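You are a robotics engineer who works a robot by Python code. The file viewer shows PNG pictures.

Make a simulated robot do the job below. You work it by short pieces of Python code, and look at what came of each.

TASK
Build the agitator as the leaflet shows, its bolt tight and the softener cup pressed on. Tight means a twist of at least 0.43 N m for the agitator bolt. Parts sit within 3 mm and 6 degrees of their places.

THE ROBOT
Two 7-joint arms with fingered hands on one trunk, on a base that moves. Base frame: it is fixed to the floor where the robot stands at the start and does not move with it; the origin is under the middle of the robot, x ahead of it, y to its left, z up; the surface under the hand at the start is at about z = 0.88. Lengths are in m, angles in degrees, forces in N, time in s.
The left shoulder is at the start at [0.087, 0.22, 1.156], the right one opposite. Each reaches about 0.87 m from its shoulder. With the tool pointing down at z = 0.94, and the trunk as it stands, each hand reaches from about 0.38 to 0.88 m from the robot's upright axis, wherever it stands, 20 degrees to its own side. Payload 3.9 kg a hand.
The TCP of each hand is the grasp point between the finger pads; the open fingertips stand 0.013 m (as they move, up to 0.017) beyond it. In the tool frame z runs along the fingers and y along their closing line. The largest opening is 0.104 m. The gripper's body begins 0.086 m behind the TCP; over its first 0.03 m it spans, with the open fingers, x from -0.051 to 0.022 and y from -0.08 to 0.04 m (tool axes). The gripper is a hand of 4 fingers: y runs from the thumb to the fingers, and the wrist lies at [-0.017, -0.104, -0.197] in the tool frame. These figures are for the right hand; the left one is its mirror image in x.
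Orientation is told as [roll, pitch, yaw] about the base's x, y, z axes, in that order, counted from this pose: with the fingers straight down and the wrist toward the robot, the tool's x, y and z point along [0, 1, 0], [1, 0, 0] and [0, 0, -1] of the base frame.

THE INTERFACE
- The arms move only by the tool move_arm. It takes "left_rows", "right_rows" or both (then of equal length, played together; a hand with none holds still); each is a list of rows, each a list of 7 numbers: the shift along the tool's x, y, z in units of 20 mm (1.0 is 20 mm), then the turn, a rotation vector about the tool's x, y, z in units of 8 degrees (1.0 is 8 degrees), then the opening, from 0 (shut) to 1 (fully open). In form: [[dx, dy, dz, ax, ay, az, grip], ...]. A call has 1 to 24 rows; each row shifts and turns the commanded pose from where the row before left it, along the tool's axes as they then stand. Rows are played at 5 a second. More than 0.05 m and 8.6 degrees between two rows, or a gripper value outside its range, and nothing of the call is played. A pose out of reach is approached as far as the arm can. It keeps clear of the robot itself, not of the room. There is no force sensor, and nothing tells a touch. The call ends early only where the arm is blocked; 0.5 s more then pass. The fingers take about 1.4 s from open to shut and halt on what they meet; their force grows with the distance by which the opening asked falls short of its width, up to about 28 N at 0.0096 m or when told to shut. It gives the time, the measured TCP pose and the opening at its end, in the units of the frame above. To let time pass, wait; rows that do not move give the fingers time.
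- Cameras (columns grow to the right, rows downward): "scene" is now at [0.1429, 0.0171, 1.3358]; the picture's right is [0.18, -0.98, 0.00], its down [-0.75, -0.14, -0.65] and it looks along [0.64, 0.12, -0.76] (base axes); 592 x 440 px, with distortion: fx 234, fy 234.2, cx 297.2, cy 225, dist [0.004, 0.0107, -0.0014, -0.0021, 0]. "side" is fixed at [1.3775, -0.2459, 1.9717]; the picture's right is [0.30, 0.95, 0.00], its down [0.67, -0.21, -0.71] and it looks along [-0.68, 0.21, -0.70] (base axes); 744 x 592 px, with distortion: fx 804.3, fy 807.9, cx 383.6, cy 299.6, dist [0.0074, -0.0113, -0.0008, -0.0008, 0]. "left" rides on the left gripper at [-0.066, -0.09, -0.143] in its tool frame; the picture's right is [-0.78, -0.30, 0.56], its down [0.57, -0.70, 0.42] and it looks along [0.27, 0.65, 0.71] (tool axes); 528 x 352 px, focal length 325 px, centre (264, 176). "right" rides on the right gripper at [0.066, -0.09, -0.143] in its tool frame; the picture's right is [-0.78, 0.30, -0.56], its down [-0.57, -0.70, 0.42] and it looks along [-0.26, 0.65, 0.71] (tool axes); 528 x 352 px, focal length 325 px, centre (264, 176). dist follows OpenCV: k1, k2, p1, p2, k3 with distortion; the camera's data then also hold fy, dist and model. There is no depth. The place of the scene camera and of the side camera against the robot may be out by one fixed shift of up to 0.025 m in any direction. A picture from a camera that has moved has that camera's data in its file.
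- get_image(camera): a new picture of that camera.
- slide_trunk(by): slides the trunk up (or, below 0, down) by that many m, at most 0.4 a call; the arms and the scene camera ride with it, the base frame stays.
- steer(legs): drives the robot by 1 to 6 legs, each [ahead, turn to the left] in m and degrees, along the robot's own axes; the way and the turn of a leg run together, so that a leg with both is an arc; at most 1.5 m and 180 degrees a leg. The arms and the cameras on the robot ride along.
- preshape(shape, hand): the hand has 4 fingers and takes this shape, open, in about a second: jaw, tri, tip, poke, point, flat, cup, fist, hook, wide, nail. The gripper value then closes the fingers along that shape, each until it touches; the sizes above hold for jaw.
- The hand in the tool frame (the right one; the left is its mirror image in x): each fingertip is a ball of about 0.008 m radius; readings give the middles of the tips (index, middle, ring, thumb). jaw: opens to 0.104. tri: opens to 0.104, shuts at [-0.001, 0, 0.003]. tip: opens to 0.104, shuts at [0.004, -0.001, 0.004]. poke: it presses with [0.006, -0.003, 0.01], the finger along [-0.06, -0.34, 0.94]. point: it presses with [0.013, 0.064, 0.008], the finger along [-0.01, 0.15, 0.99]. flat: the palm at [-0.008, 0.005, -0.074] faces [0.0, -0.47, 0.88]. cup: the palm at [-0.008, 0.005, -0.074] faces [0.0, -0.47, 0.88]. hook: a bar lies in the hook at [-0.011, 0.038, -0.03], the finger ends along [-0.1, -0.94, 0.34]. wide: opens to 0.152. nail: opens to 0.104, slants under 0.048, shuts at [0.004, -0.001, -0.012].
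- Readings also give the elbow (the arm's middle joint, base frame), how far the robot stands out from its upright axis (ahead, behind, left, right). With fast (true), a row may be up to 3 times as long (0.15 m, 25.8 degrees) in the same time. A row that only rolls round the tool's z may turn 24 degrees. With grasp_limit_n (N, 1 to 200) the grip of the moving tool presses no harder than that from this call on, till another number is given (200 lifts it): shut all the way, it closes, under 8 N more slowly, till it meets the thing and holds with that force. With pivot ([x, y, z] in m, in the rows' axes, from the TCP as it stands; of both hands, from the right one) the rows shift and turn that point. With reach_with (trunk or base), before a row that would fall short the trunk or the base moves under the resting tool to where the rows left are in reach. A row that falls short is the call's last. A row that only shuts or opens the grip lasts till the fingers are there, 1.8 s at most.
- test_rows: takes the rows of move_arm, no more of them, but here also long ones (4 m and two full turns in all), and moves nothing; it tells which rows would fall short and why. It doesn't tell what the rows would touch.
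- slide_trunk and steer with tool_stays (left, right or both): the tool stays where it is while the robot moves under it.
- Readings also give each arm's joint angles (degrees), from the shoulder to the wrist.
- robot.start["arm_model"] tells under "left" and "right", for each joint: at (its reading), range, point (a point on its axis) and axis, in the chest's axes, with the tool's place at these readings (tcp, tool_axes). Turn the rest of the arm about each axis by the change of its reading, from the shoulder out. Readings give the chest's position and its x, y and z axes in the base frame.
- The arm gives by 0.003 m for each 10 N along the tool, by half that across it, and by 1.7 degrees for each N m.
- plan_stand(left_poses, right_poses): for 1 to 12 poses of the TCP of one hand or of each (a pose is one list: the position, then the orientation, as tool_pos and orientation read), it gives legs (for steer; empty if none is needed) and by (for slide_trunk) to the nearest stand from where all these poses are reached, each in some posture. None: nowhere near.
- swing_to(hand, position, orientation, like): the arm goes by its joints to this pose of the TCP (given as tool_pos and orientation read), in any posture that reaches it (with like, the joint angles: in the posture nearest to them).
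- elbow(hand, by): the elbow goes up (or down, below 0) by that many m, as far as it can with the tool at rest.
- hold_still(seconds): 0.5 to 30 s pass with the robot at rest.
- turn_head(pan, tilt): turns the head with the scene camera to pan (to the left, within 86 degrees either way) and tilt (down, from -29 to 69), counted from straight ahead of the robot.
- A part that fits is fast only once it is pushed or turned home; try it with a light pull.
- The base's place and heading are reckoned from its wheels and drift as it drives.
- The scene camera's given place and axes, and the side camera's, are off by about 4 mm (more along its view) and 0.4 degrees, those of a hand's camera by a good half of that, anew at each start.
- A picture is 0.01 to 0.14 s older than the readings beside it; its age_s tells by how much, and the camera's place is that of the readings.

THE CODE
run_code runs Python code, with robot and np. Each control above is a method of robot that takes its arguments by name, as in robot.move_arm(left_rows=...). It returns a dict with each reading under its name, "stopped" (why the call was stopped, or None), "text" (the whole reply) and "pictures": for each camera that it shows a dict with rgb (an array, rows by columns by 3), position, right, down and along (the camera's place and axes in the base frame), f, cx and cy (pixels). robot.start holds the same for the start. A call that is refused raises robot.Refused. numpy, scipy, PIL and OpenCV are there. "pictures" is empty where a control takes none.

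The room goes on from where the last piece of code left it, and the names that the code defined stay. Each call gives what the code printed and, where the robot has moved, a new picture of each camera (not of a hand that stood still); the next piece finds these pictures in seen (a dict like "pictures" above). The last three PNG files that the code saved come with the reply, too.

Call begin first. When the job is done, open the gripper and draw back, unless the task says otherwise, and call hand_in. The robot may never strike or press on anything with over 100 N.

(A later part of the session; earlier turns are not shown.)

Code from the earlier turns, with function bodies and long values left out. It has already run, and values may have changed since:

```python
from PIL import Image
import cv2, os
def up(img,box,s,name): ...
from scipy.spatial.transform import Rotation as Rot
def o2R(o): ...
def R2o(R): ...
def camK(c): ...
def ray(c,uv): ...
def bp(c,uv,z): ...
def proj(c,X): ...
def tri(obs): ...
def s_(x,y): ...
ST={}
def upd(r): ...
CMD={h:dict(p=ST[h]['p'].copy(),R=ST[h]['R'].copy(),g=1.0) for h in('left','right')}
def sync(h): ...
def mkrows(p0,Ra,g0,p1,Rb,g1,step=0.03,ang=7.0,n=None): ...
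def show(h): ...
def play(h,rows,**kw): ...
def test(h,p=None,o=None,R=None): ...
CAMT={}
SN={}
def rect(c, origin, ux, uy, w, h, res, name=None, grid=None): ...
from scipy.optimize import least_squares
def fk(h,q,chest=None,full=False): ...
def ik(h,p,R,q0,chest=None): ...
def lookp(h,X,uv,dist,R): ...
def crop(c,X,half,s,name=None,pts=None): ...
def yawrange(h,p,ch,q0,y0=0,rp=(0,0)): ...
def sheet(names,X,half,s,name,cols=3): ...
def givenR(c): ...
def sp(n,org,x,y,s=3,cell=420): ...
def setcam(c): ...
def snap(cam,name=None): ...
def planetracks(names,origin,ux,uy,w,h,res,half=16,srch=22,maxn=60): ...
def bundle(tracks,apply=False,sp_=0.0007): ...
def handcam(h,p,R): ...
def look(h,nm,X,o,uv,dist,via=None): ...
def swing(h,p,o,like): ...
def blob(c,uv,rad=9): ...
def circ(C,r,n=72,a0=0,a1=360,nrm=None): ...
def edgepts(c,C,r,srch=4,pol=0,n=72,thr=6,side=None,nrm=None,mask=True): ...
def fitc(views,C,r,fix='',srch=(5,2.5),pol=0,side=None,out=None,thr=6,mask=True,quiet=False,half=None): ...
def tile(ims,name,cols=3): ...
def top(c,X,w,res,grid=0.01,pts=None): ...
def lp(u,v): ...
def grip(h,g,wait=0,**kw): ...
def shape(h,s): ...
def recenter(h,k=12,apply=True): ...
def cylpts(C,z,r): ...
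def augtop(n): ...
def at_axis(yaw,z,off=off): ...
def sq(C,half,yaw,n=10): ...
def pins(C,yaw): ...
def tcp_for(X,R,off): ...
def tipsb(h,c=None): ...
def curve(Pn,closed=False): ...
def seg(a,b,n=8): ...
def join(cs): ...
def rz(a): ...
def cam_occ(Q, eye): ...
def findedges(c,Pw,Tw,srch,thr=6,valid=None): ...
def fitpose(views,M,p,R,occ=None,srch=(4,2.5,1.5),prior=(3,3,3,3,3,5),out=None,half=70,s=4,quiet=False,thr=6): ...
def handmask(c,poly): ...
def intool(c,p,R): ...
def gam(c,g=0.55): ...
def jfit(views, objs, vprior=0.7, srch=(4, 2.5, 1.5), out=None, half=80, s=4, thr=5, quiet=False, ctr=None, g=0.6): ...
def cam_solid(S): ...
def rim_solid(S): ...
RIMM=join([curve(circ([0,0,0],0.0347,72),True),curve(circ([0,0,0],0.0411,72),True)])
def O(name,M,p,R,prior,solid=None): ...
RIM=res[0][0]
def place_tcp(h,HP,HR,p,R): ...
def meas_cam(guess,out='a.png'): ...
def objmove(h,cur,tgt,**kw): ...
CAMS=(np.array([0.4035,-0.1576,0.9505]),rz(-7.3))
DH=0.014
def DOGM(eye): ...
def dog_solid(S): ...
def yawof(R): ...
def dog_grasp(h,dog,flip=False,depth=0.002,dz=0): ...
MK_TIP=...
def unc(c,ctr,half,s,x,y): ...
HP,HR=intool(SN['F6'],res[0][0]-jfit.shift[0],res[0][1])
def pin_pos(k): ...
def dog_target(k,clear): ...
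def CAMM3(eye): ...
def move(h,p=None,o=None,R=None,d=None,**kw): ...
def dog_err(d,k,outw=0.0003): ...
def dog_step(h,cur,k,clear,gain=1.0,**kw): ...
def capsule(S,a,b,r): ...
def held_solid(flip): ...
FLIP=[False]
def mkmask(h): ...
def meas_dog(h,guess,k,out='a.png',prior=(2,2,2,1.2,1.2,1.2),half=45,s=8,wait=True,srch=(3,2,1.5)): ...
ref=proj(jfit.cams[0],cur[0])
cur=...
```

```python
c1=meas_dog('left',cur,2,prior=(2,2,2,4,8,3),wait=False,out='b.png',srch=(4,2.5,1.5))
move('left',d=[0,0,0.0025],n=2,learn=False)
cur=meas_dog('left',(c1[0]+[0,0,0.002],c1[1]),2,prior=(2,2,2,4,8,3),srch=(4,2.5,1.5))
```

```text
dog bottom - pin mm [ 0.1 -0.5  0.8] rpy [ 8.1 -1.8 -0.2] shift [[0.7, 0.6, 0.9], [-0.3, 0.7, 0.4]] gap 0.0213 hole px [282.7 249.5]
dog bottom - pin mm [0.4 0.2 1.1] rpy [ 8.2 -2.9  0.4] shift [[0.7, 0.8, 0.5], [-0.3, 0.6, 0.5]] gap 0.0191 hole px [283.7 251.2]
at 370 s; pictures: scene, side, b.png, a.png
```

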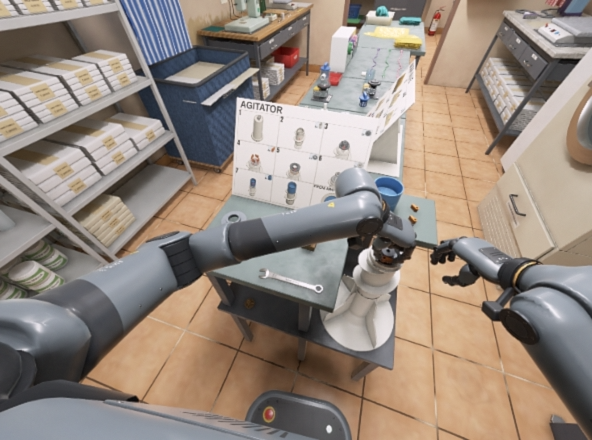

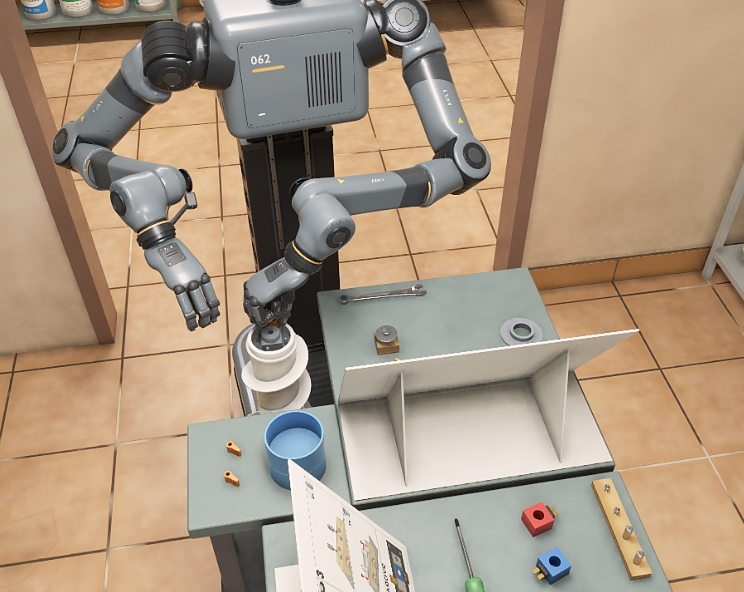

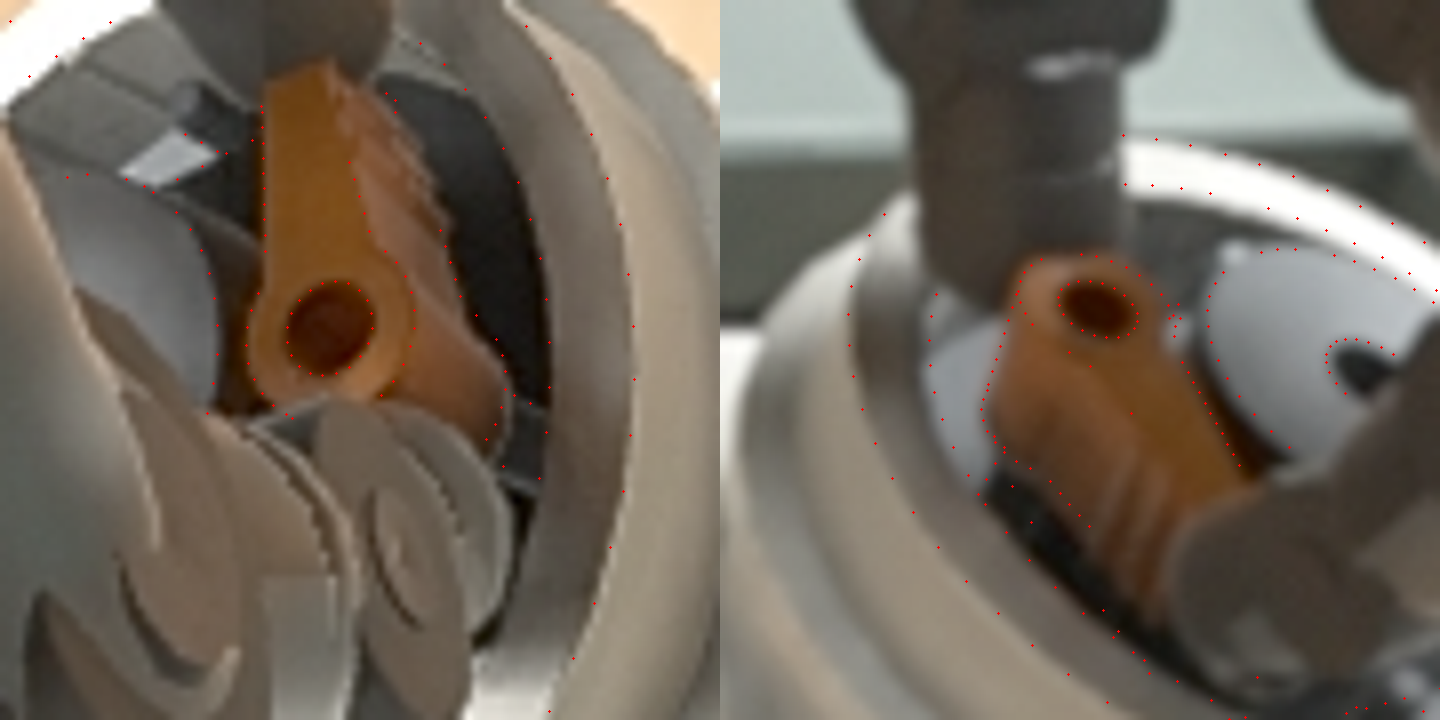

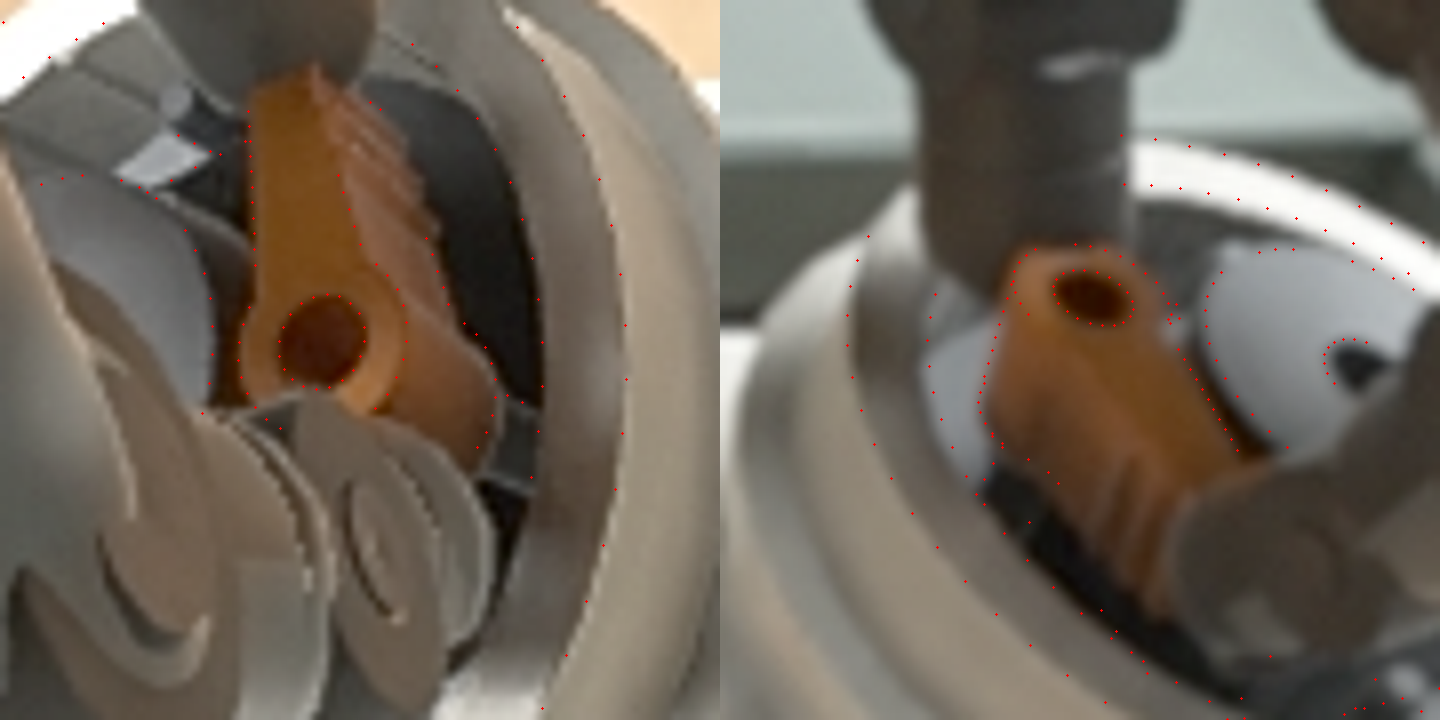

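```python
move('left',d=[0,0,0.005],n=3,learn=False)
cur=meas_dog('left',(cur[0]+[0,0,0.005],cur[1]),2,prior=(2,2,2,4,8,3),srch=(4,2.5,1.5),out=None)
tgt=dog_target(2,0.008);tgt=(tgt[0]+[-0.0007,0,0],tgt[1])
objmove('left',cur,tgt,ang=3)
HP,HR=intool(SN['own'],cur[0]-jfit.shift[0],cur[1])
cur=meas_dog('left',tgt,2,prior=(2,2,2,3,3,3),srch=(4,2.5,1.5))
HP,HR=intool(SN['own'],cur[0]-jfit.shift[0],cur[1])
def dog_go(h,cur,k,clear,outw=0.0007,gain=1.0,hop=0,**kw):
    e=dog_err(cur,k,outw);d=np.array([-e[0]*gain,-e[1]*gain,clear-e[2]])
    if hop:
        move(h,d=[d[0],d[1],hop],n=2,learn=False); move(h,d=[0,0,d[2]-hop],n=max(2,int(abs(d[2]-hop)/0.001)),learn=False)
    else: move(h,d=d,n=max(2,int(abs(d[2])/0.0008)),learn=False)
    return meas_dog(h,(cur[0]+d,cur[1]),k,**kw)
cur=dog_go('left',cur,2,0.0045)
cur=dog_go('left',cur,2,0.002,gain=0.7)
```

```text
dog bottom - pin mm [-1.1  0.9  4.5] rpy [ 1.9 -0.6  2.4] shift [[0.7, 0.6, -0.3], [-0.2, 0.6, 0.5]] gap 0.0183 hole px [284.6 250.9]
dog bottom - pin mm [-0.9 -0.2  9. ] rpy [-0.8  1.7  1.6] shift [[0.3, 0.0, 0.2], [-0.3, 0.6, 0.3]] gap 0.0183 hole px [284.8 251.2]
dog bottom - pin mm [-0.6  0.8  4.1] rpy [-0.6  0.7  1.1] shift [[0.4, 1.0, 0.1], [-0.1, 0.6, 0.3]] gap 0.0183 hole px [284.7 250.8]
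dog bottom - pin mm [0.3 0.  3.2] rpy [-0.8  1.8  0.9] shift [[0.5, 0.4, 0.4], [-0.2, 0.5, 0.4]] gap 0.0213 hole px [283.  251.1]
at 376 s; pictures: scene, side, a.png
```

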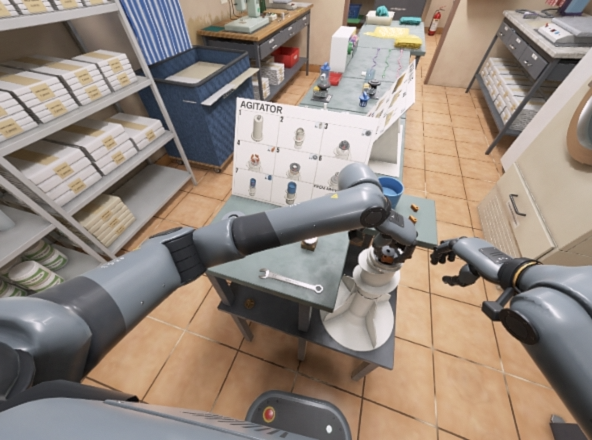

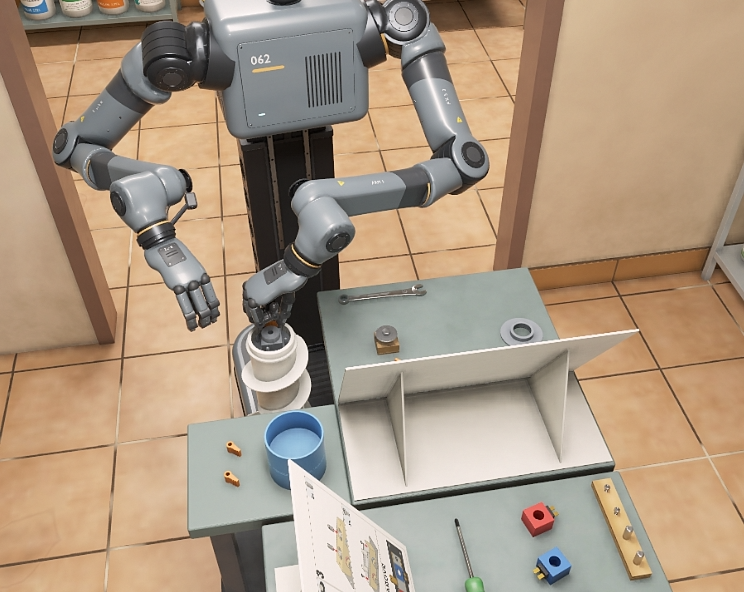

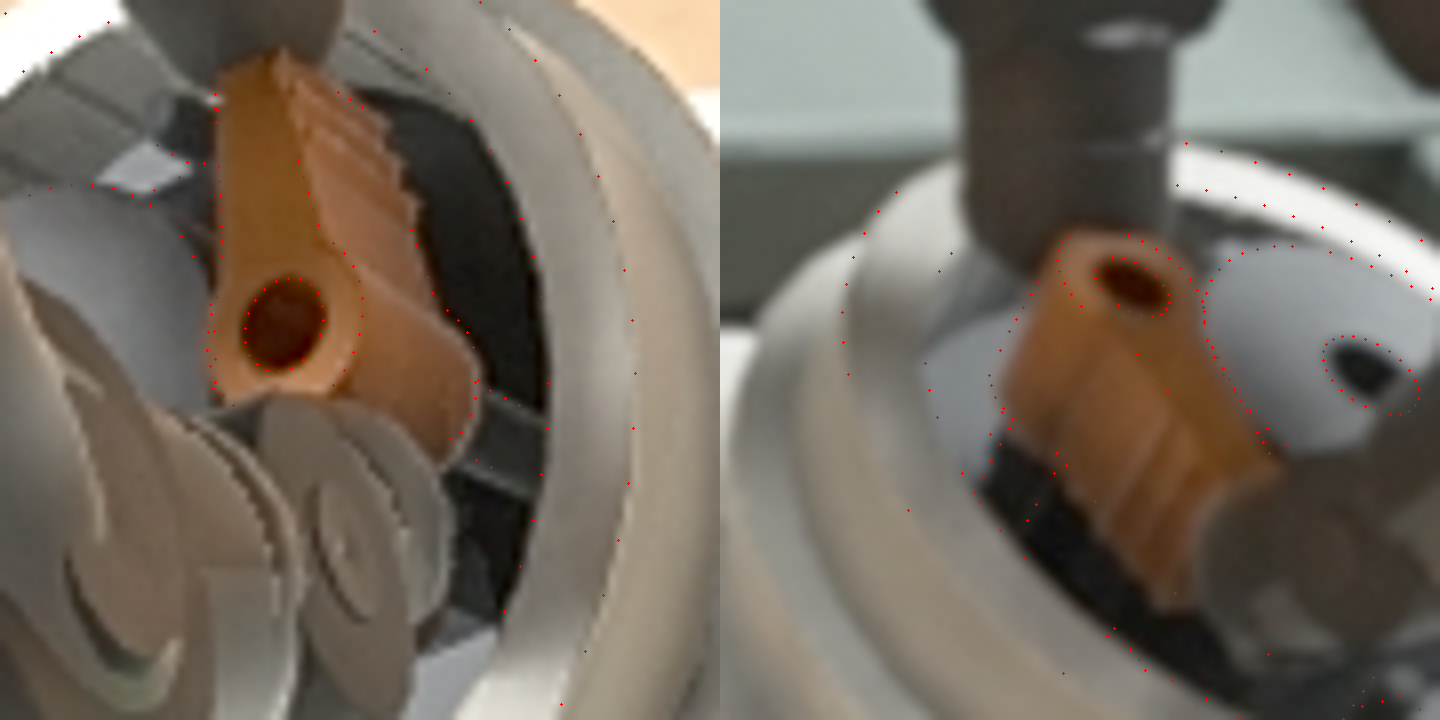

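```python
cl,cr=jfit.cams
print(ST['left']['tips'],CMD['left']['p'],ST['left']['p'],R2o(ST['left']['R']))
tp=SN['own']['ep']+jfit.shift[0]+ST['left']['tips']@SN['own']['mR'].T
print('tips base',tp,'rel axis r',np.hypot(*(tp[:,:2]-CAMS[0][:2]).T),'dog top',cur[0])
crop(gam(SN['obs'],0.5),pin_pos(2)+[0,-0.01,0.025],85,7,'a.png',pts=tp);
crop(gam(SN['own'],0.6),pin_pos(2)+[0,-0.01,0.01],85,7,'b.png',pts=tp);
```

```text
[[-0.0084  0.0173  0.0055]
 [ 0.0107 -0.0042 -0.0518]
 [ 0.0296 -0.0057 -0.0601]
 [ 0.0012 -0.0212  0.0021]] [ 0.3831 -0.1565  0.9554] [ 0.3839 -0.1554  0.9552] [  1.8  -2.6 -90.1]
tips base [[ 0.3761 -0.1729  0.9502]
 [ 0.3934 -0.1488  1.0071]
 [ 0.4121 -0.1469  1.0158]
 [ 0.3855 -0.1343  0.9522]] rel axis r [0.0314 0.0134 0.0137 0.0294] dog top [ 0.3807 -0.1473  0.9565]
a.png origin 67 15 scale 7
b.png origin 200 156 scale 7
at 376 s; pictures: a.png, b.png
```

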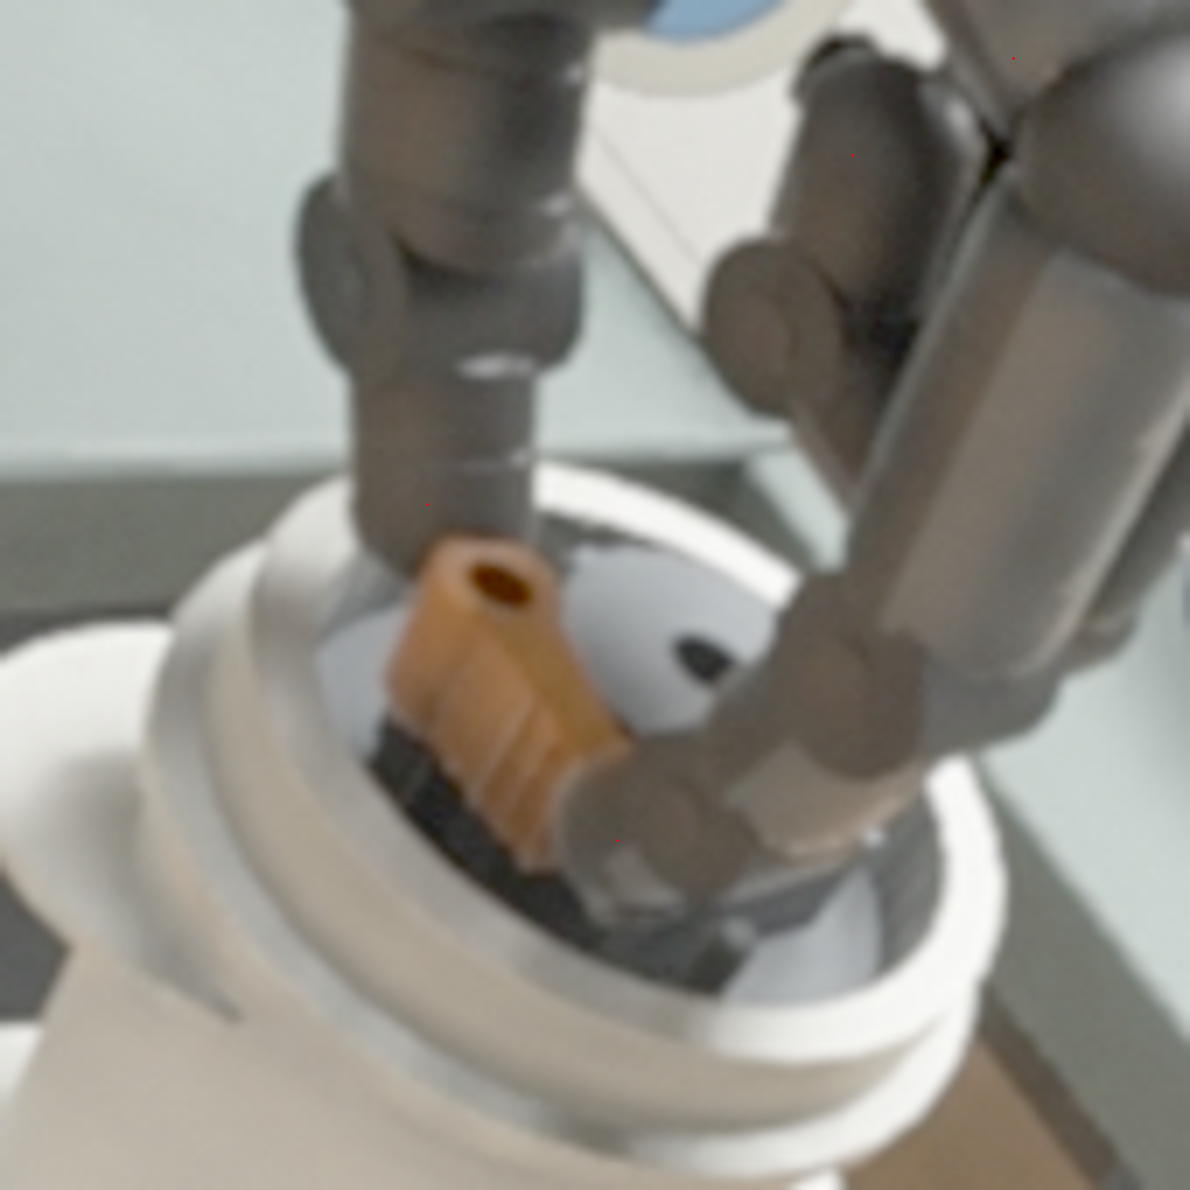

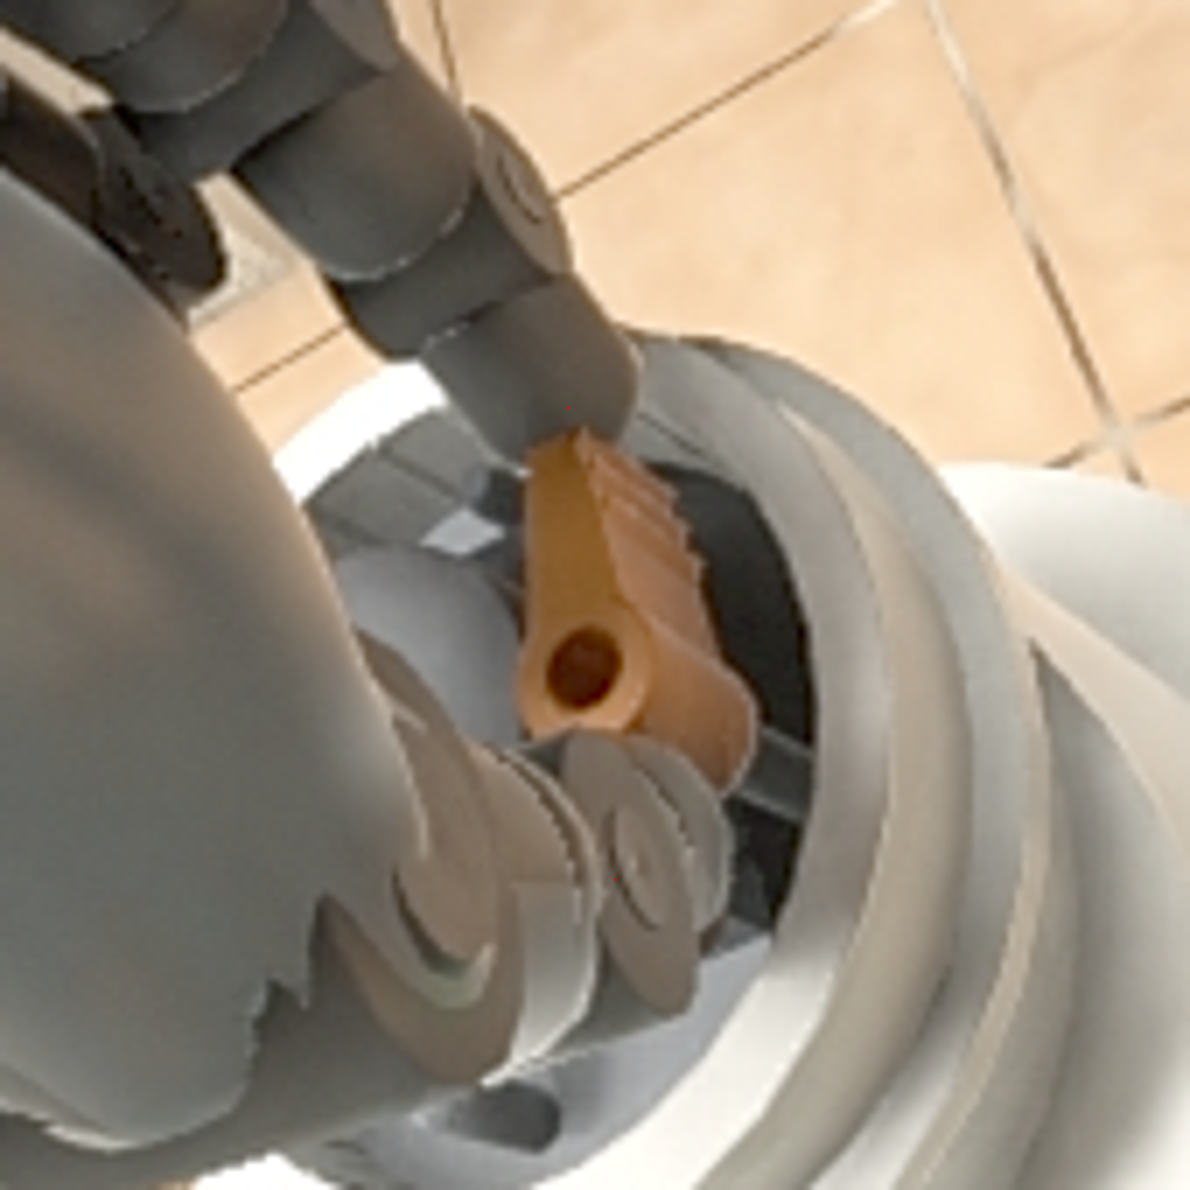

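```python
T=pin_pos(2)+[0,0,0.005]
for o in([0,-28,10],[0,-28,0],[0,-25,20]):
    Rr=o2R(o);pr=lookp('right',T,(210,60),0.245,Rr);print(o,pr,pr+Rr@CAMT['right']['p'],test('right',pr,R=Rr))
```

```text
[0, -28, 10] [ 0.3002 -0.2429  0.9019] [ 0.1455 -0.2045  0.9843] every row is in reach
right fingertips at the last pose, as now bent (base frame): [[0.318, -0.231, 0.907], [0.323, -0.251, 0.908], [0.324, -0.271, 0.911], [0.283, -0.247, 0.889]]
[0, -28, 0] [ 0.2848 -0.2275  0.9019] [ 0.1391 -0.1628  0.9843] every row is in reach
right fingertips at the last pose, as now bent (base frame): [[0.305, -0.219, 0.907], [0.306, -0.239, 0.908], [0.304, -0.259, 0.911], [0.267, -0.228, 0.888]]
[0, -25, 20] [ 0.3162 -0.256   0.907 ] [ 0.1614 -0.2435  0.9968] every row is in reach
right fingertips at the last pose, as now bent (base frame): [[0.332, -0.242, 0.911], [0.34, -0.26, 0.912], [0.345, -0.28, 0.915], [0.299, -0.263, 0.895]]
at 376 s; pictures: scene, side
```

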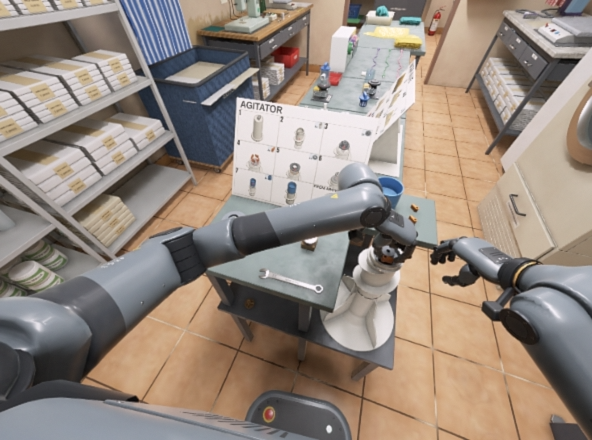

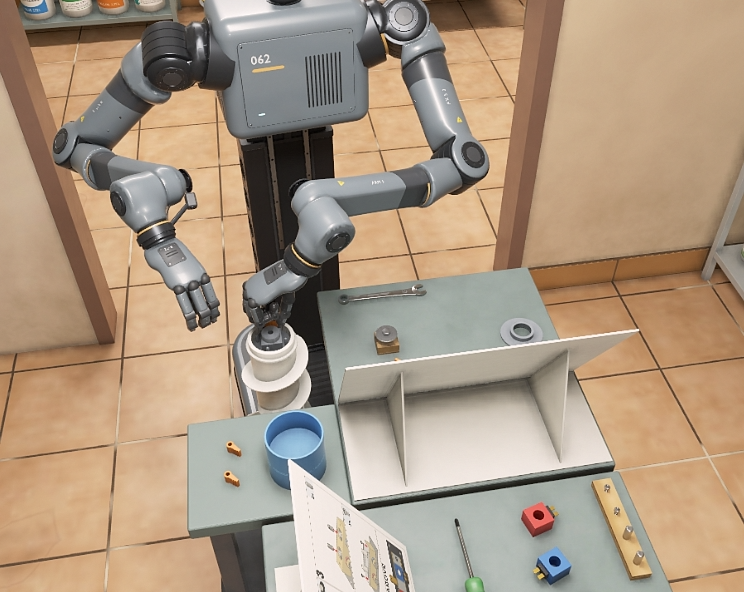

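```python
look('right','I1',T,[0,-33,0],(210,60),0.245)
def side(c,ctr,u,w,h,res,pts=None,g=0.5):
    u=np.array(u,float);u[2]=0;u/=np.linalg.norm(u)
    im=rect(gam(c,g),ctr,u,[0,0,-1],w,h,res).copy();H,W=im.shape[:2]
    for i in range(-12,13):
        for j in range(-10,11): cv2.drawMarker(im,(int(W/2+i*0.005/res),int(H/2+j*0.005/res)),(255,0,255) if i==0 or j==0 else (0,200,0),cv2.MARKER_CROSS,5,1)
    if pts is not None:
        for q in pts: cv2.circle(im,(int(W/2+((q-ctr)@u)/res),int(H/2-(q[2]-ctr[2])/res)),3,(255,0,0),-1)
    return im
Image.fromarray(side(SN['I1'],pin_pos(2),dog_target(2,0)[1][:,0],0.1,0.06,0.00008,pts=tp)).save('a.png')
```

```text
I1 tcp [ 0.2888 -0.2275  0.8938] cam [ 0.1365 -0.1628  0.9631] every row is in reach
right fingertips a
at 378 s; pictures: scene, right, side, a.png
```

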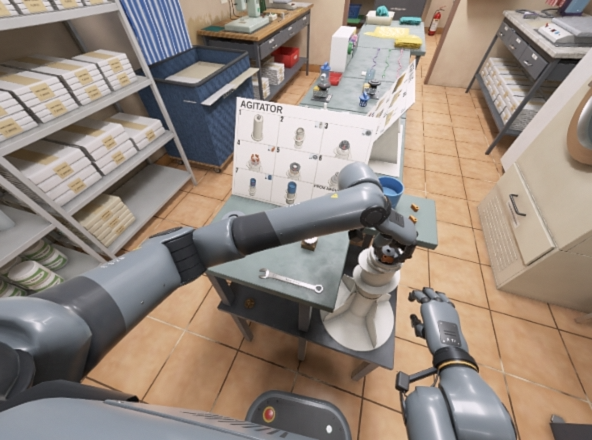

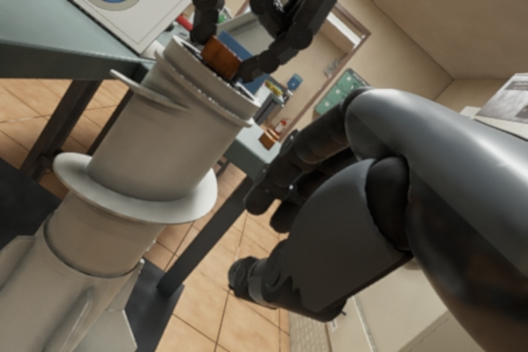

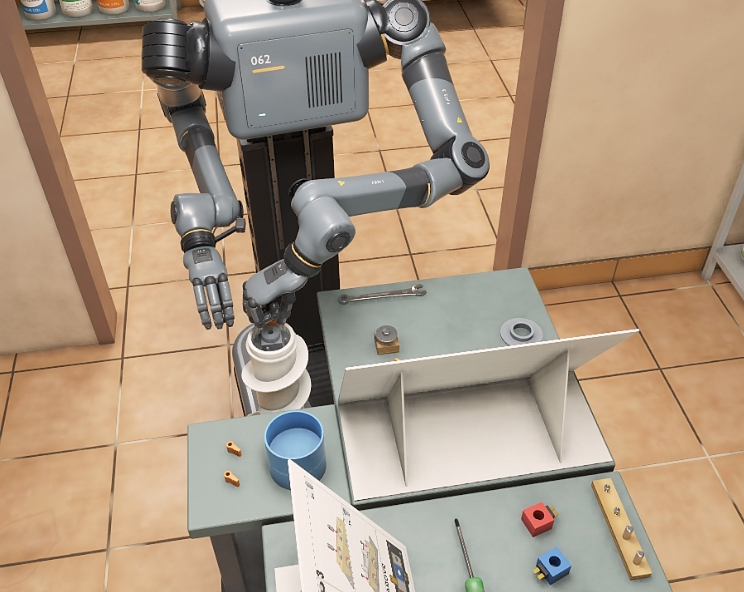

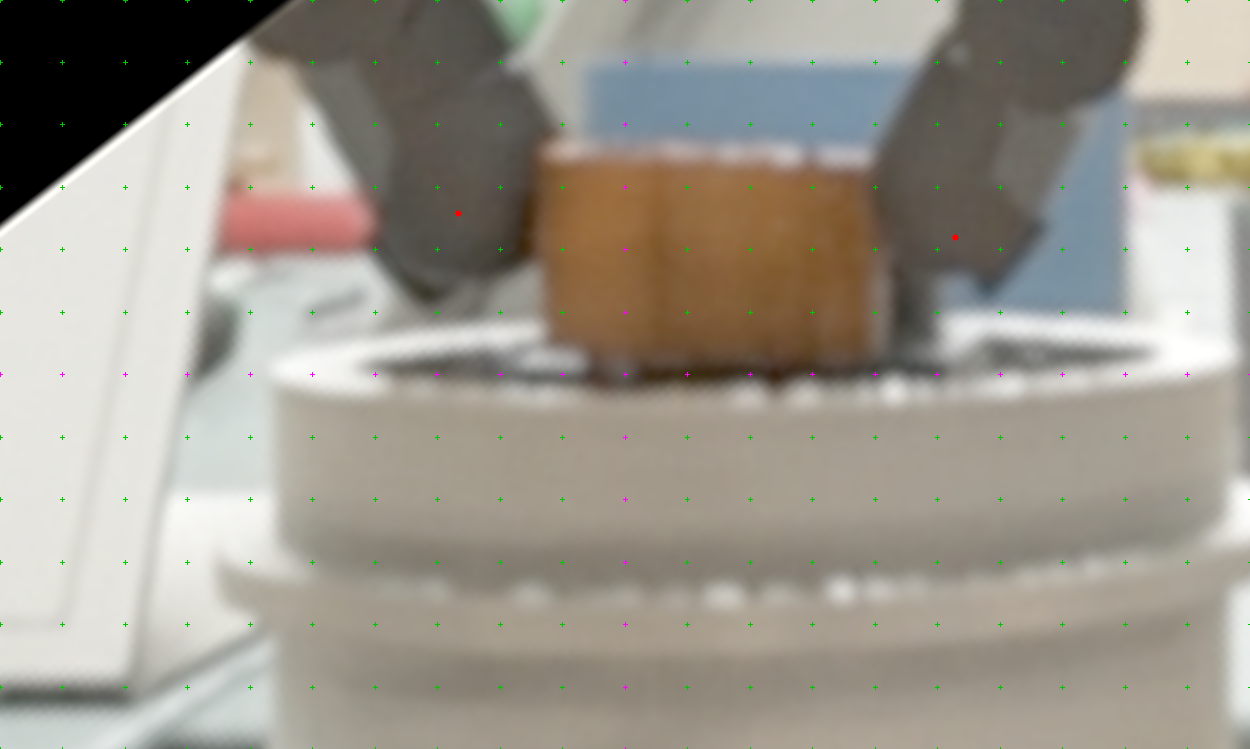

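```python
look('right','I1',T,[0,-22,3],(200,70),0.235)
cur=meas_dog('left',cur,2,out=None)
cur=dog_go('left',cur,2,0.002,hop=0.003)
```

```text
I1 tcp [ 0.2976 -0.2327  0.9184] cam [ 0.1581 -0.1753  1.0156] every row is in reach
right fingertips a
dog bottom - pin mm [-0.3 -0.4  3. ] rpy [-0.5  0.5  1.7] shift [[0.4, 0.6, 0.8], [-0.2, -0.7, -0.1]] gap 0.0212 hole px [284.2 250.4]
dog bottom - pin mm [-2.2  1.2  2.3] rpy [-0.7  1.   1.1] shift [[-0.1, 0.9, -0.2], [-0.2, -0.5, 0.1]] gap 0.0212 hole px [284.  250.4]
at 382 s; pictures: scene, right, left, side, a.png
```

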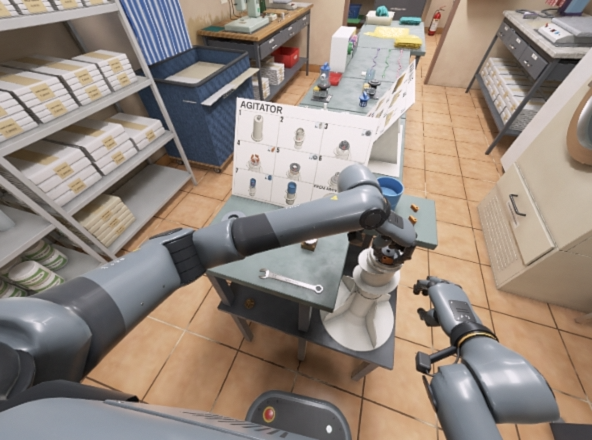

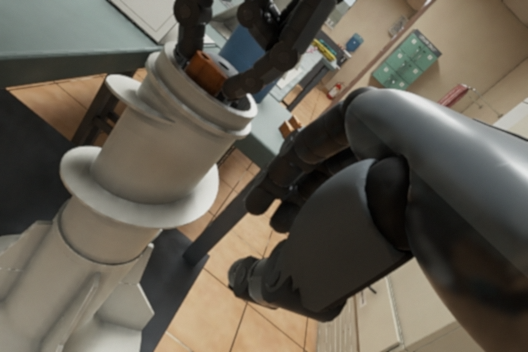

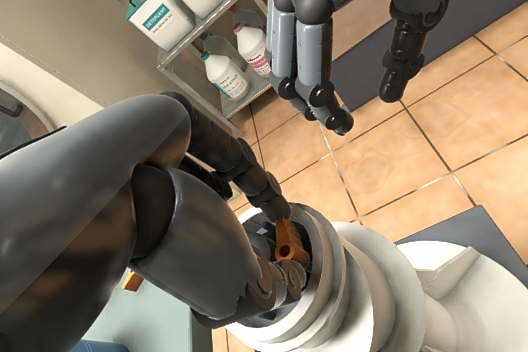

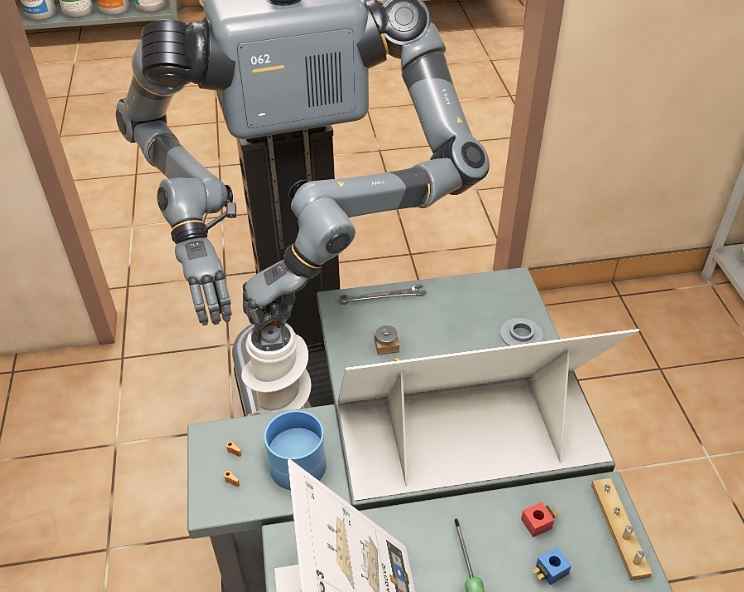

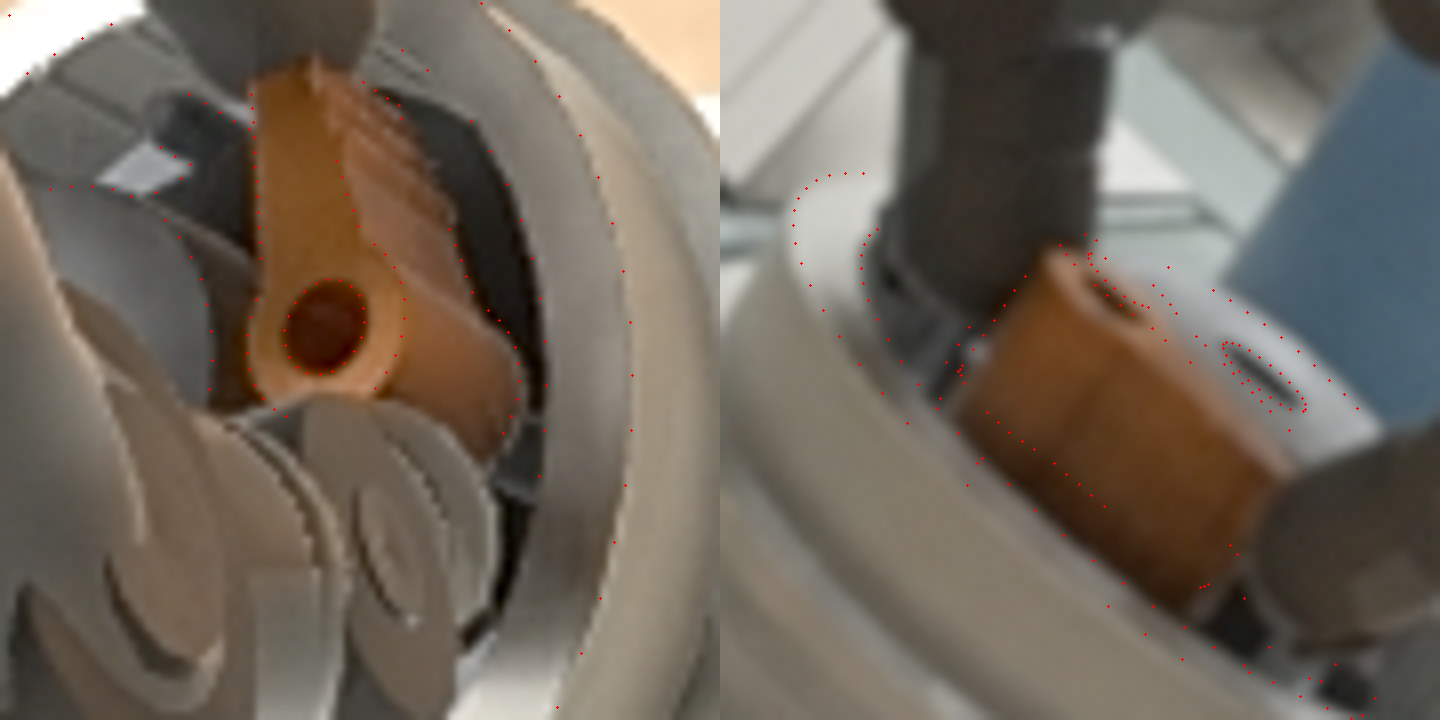

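```python
def orange(c):
    a=c['rgb'].astype(np.float32);o=np.clip((a[...,0]-a[...,2])/(a[...,0]+25)-0.15,0,0.5)*400
    return dict(c,rgb=np.repeat(o[...,None],3,2))
def dog_sil(eye):
    # outer silhouette only
    Q,T_=DOGM(eye); v=eye-Q;v/=np.linalg.norm(v,axis=1)[:,None]; n=np.cross(T_,v);n/=np.linalg.norm(n,axis=1)[:,None]+1e-9
    t=np.linspace(-0.03,0.03,241)[None,:,None];hit=[]
    for s in(-1,1):
        S_=(Q+s*n*0.0007)[:,None]+t*v[:,None];x,y,z=S_[...,0],S_[...,1],S_[...,2]
        hit.append(((z<0)&(z>-DH)&((np.hypot(x,y)<0.0061)|((x>0)&(x<0.0206)&(np.abs(y)<0.0046-x*0.126)))).any(1))
    k=hit[0]^hit[1]; return Q[k],T_[k]
def dog_hole(eye): return curve(circ([0,0,0],0.0031,20),True)
def jfit(views,objs,vprior=0.7,srch=(4,2.5,1.5),out=None,half=80,s=4,thr=5,quiet=False,ctr=None,g=0.6):
    raw=[SN[v] if isinstance(v,str) else v for v in views]
    views=[gam(v,g) for v in raw];no=len(objs);nv=len(views);x=np.zeros(6*no+3*nv);org_=[orange(v)['rgb'] for v in raw]
    def pose(x,k): o=objs[k];return o['p']+x[6*k:6*k+3]*1e-3,Rot.from_rotvec(np.radians(x[6*k+3:6*k+6])).as_matrix()@o['R']
    def cam(x,j): return dict(views[j],position=np.array(views[j]['position'])+x[6*no+3*j:6*no+3*j+3]*1e-3)
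    for sr in srch:
        D_=[]
        for j in range(nv):
            c=cam(x,j);eye=np.array(c['position'])
            for k,o in enumerate(objs):
              pp,RR=pose(x,k)
              parts=[(dog_sil,1),(dog_hole,0)] if o['name'].startswith('dog') else [(o['M'],0)]
              for M_,oc in parts:
                Mv=M_(RR.T@(eye-pp)) if callable(M_) else M_;Pw=pp+Mv[0]@RR.T;val=np.ones(len(Pw),bool)
                for k2,o2 in enumerate(objs):
                    if o2.get('solid') is not None:
                        p2,R2=pose(x,k2);v=eye-Pw;v/=np.linalg.norm(v,axis=1)[:,None]
                        S_=Pw[:,None]+np.linspace(0.001,0.09,90)[None,:,None]*v[:,None]
                        val&=~o2['solid']((S_-p2)@R2).any(1)
                idx,E,N=findedges(dict(c,rgb=org_[j]) if oc else c,Pw,Mv[1]@RR.T,sr*(1.6 if oc else 1),thr=12 if oc else thr,valid=val)
                if len(idx): D_.append((j,k,Mv[0][idx],E,N))
        pr=np.r_[np.concatenate([o['prior'] for o in objs]),np.full(3*nv,vprior)]
        def f(x):
            o=[];cs=[cam(x,j) for j in range(nv)];ps=[pose(x,k) for k in range(no)]
            for j,k,Q,E,N in D_:
                e=((np.atleast_2d(proj(cs[j],ps[k][0]+Q@ps[k][1].T))-E)*N).sum(1)/(0.4*sr/1.5)
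                o.append(np.sign(e)*np.sqrt(np.log1p(e*e))*0.6*sr/1.5)
            return np.r_[np.concatenate(o),x/pr]
        so=least_squares(f,x);x=so.x
    res=[pose(x,k) for k in range(no)]
    if not quiet:
        for k,(pp,RR) in enumerate(res): print(objs[k].get('name',k),pp,'rpy',Rot.from_matrix(RR).as_euler('xyz',degrees=True).round(1),'n',[len(d[2]) for d in D_ if d[1]==k])
        print('view shifts',x[6*no:].reshape(-1,3).round(1).tolist())
    if out:
        ims=[]
        for j in range(nv):
            c=cam(x,j);ct=res[0][0] if ctr is None else ctr;a=crop(c,ct,half,s).copy();uv=proj(c,ct);o_=np.round(uv-half)
            for jj,k,Q,E,N in D_:
                if jj==j:
                    for u in np.atleast_2d(proj(c,res[k][0]+Q@res[k][1].T)): cv2.circle(a,tuple(int(round(t)) for t in (u-o_+0.5)*s-0.5),2 if s>5 else 1,(0,255,0) if k==0 else (255,0,0),-1)
            ims.append(a)
        tile(ims,out)
    jfit.shift=x[6*no:].reshape(-1,3)*1e-3; jfit.cams=[cam(x,j) for j in range(nv)]
    return res
cur=meas_dog('left',cur,2,prior=(2,2,2,2,2,2),srch=(3,2,1.5,1.5))
```

```text
dog bottom - pin mm [-1.4  0.6  0.6] rpy [-1.4  1.9  0.4] shift [[-0.0, 0.8, -0.4], [-0.4, -0.8, 0.2]] gap 0.0212 hole px [283.8 250.7]
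at 383 s; pictures: scene, side, a.png
```

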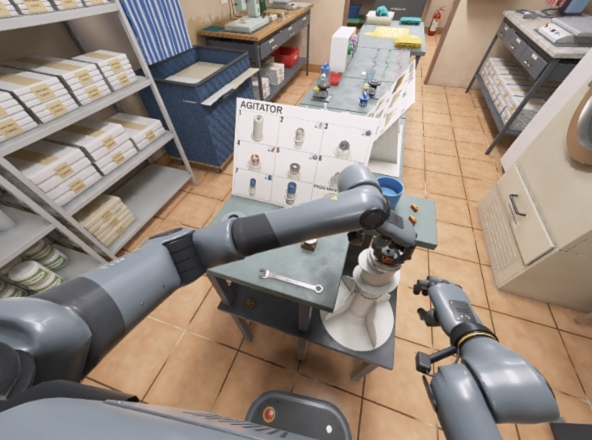

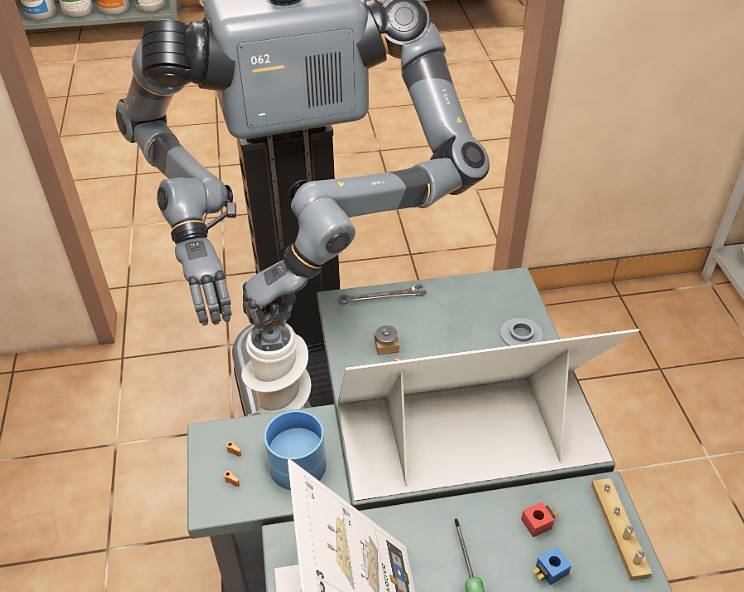

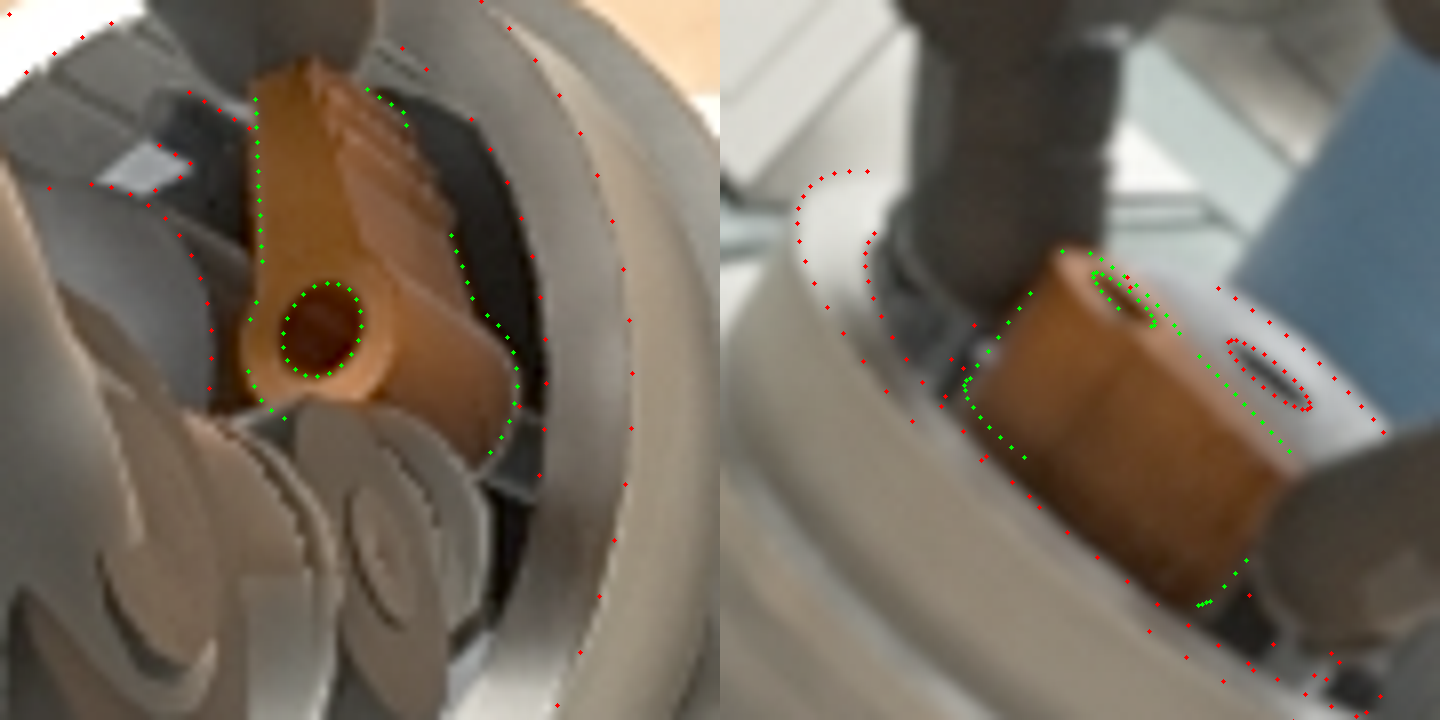

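```python
kw=dict(prior=(2,2,2,2,3,2),srch=(3,2,1.5,1.5))
cur=dog_go('left',cur,2,-0.0008,gain=0.8,**kw)
if abs(Rot.from_matrix(dog_target(2,0)[1].T@cur[1]).as_euler('xyz',degrees=True)[0])<4:
    cur=dog_go('left',cur,2,-0.0025,outw=0.0003,gain=0.5,**kw)
```

```text
dog bottom - pin mm [-0.9  0.5  0.5] rpy [-1.2  1.7 -0.8] shift [[-0.2, 1.0, 0.1], [-0.5, -0.7, 0.2]] gap 0.0212 hole px [283.  250.8]
dog bottom - pin mm [-0.4 -1.  -2.4] rpy [-0.2 -2.   2.7] shift [[0.5, 0.7, 0.2], [-0.1, -0.8, 0.1]] gap 0.0211 hole px [283.5 251.1]
at 385 s; pictures: scene, left, side, a.png
```

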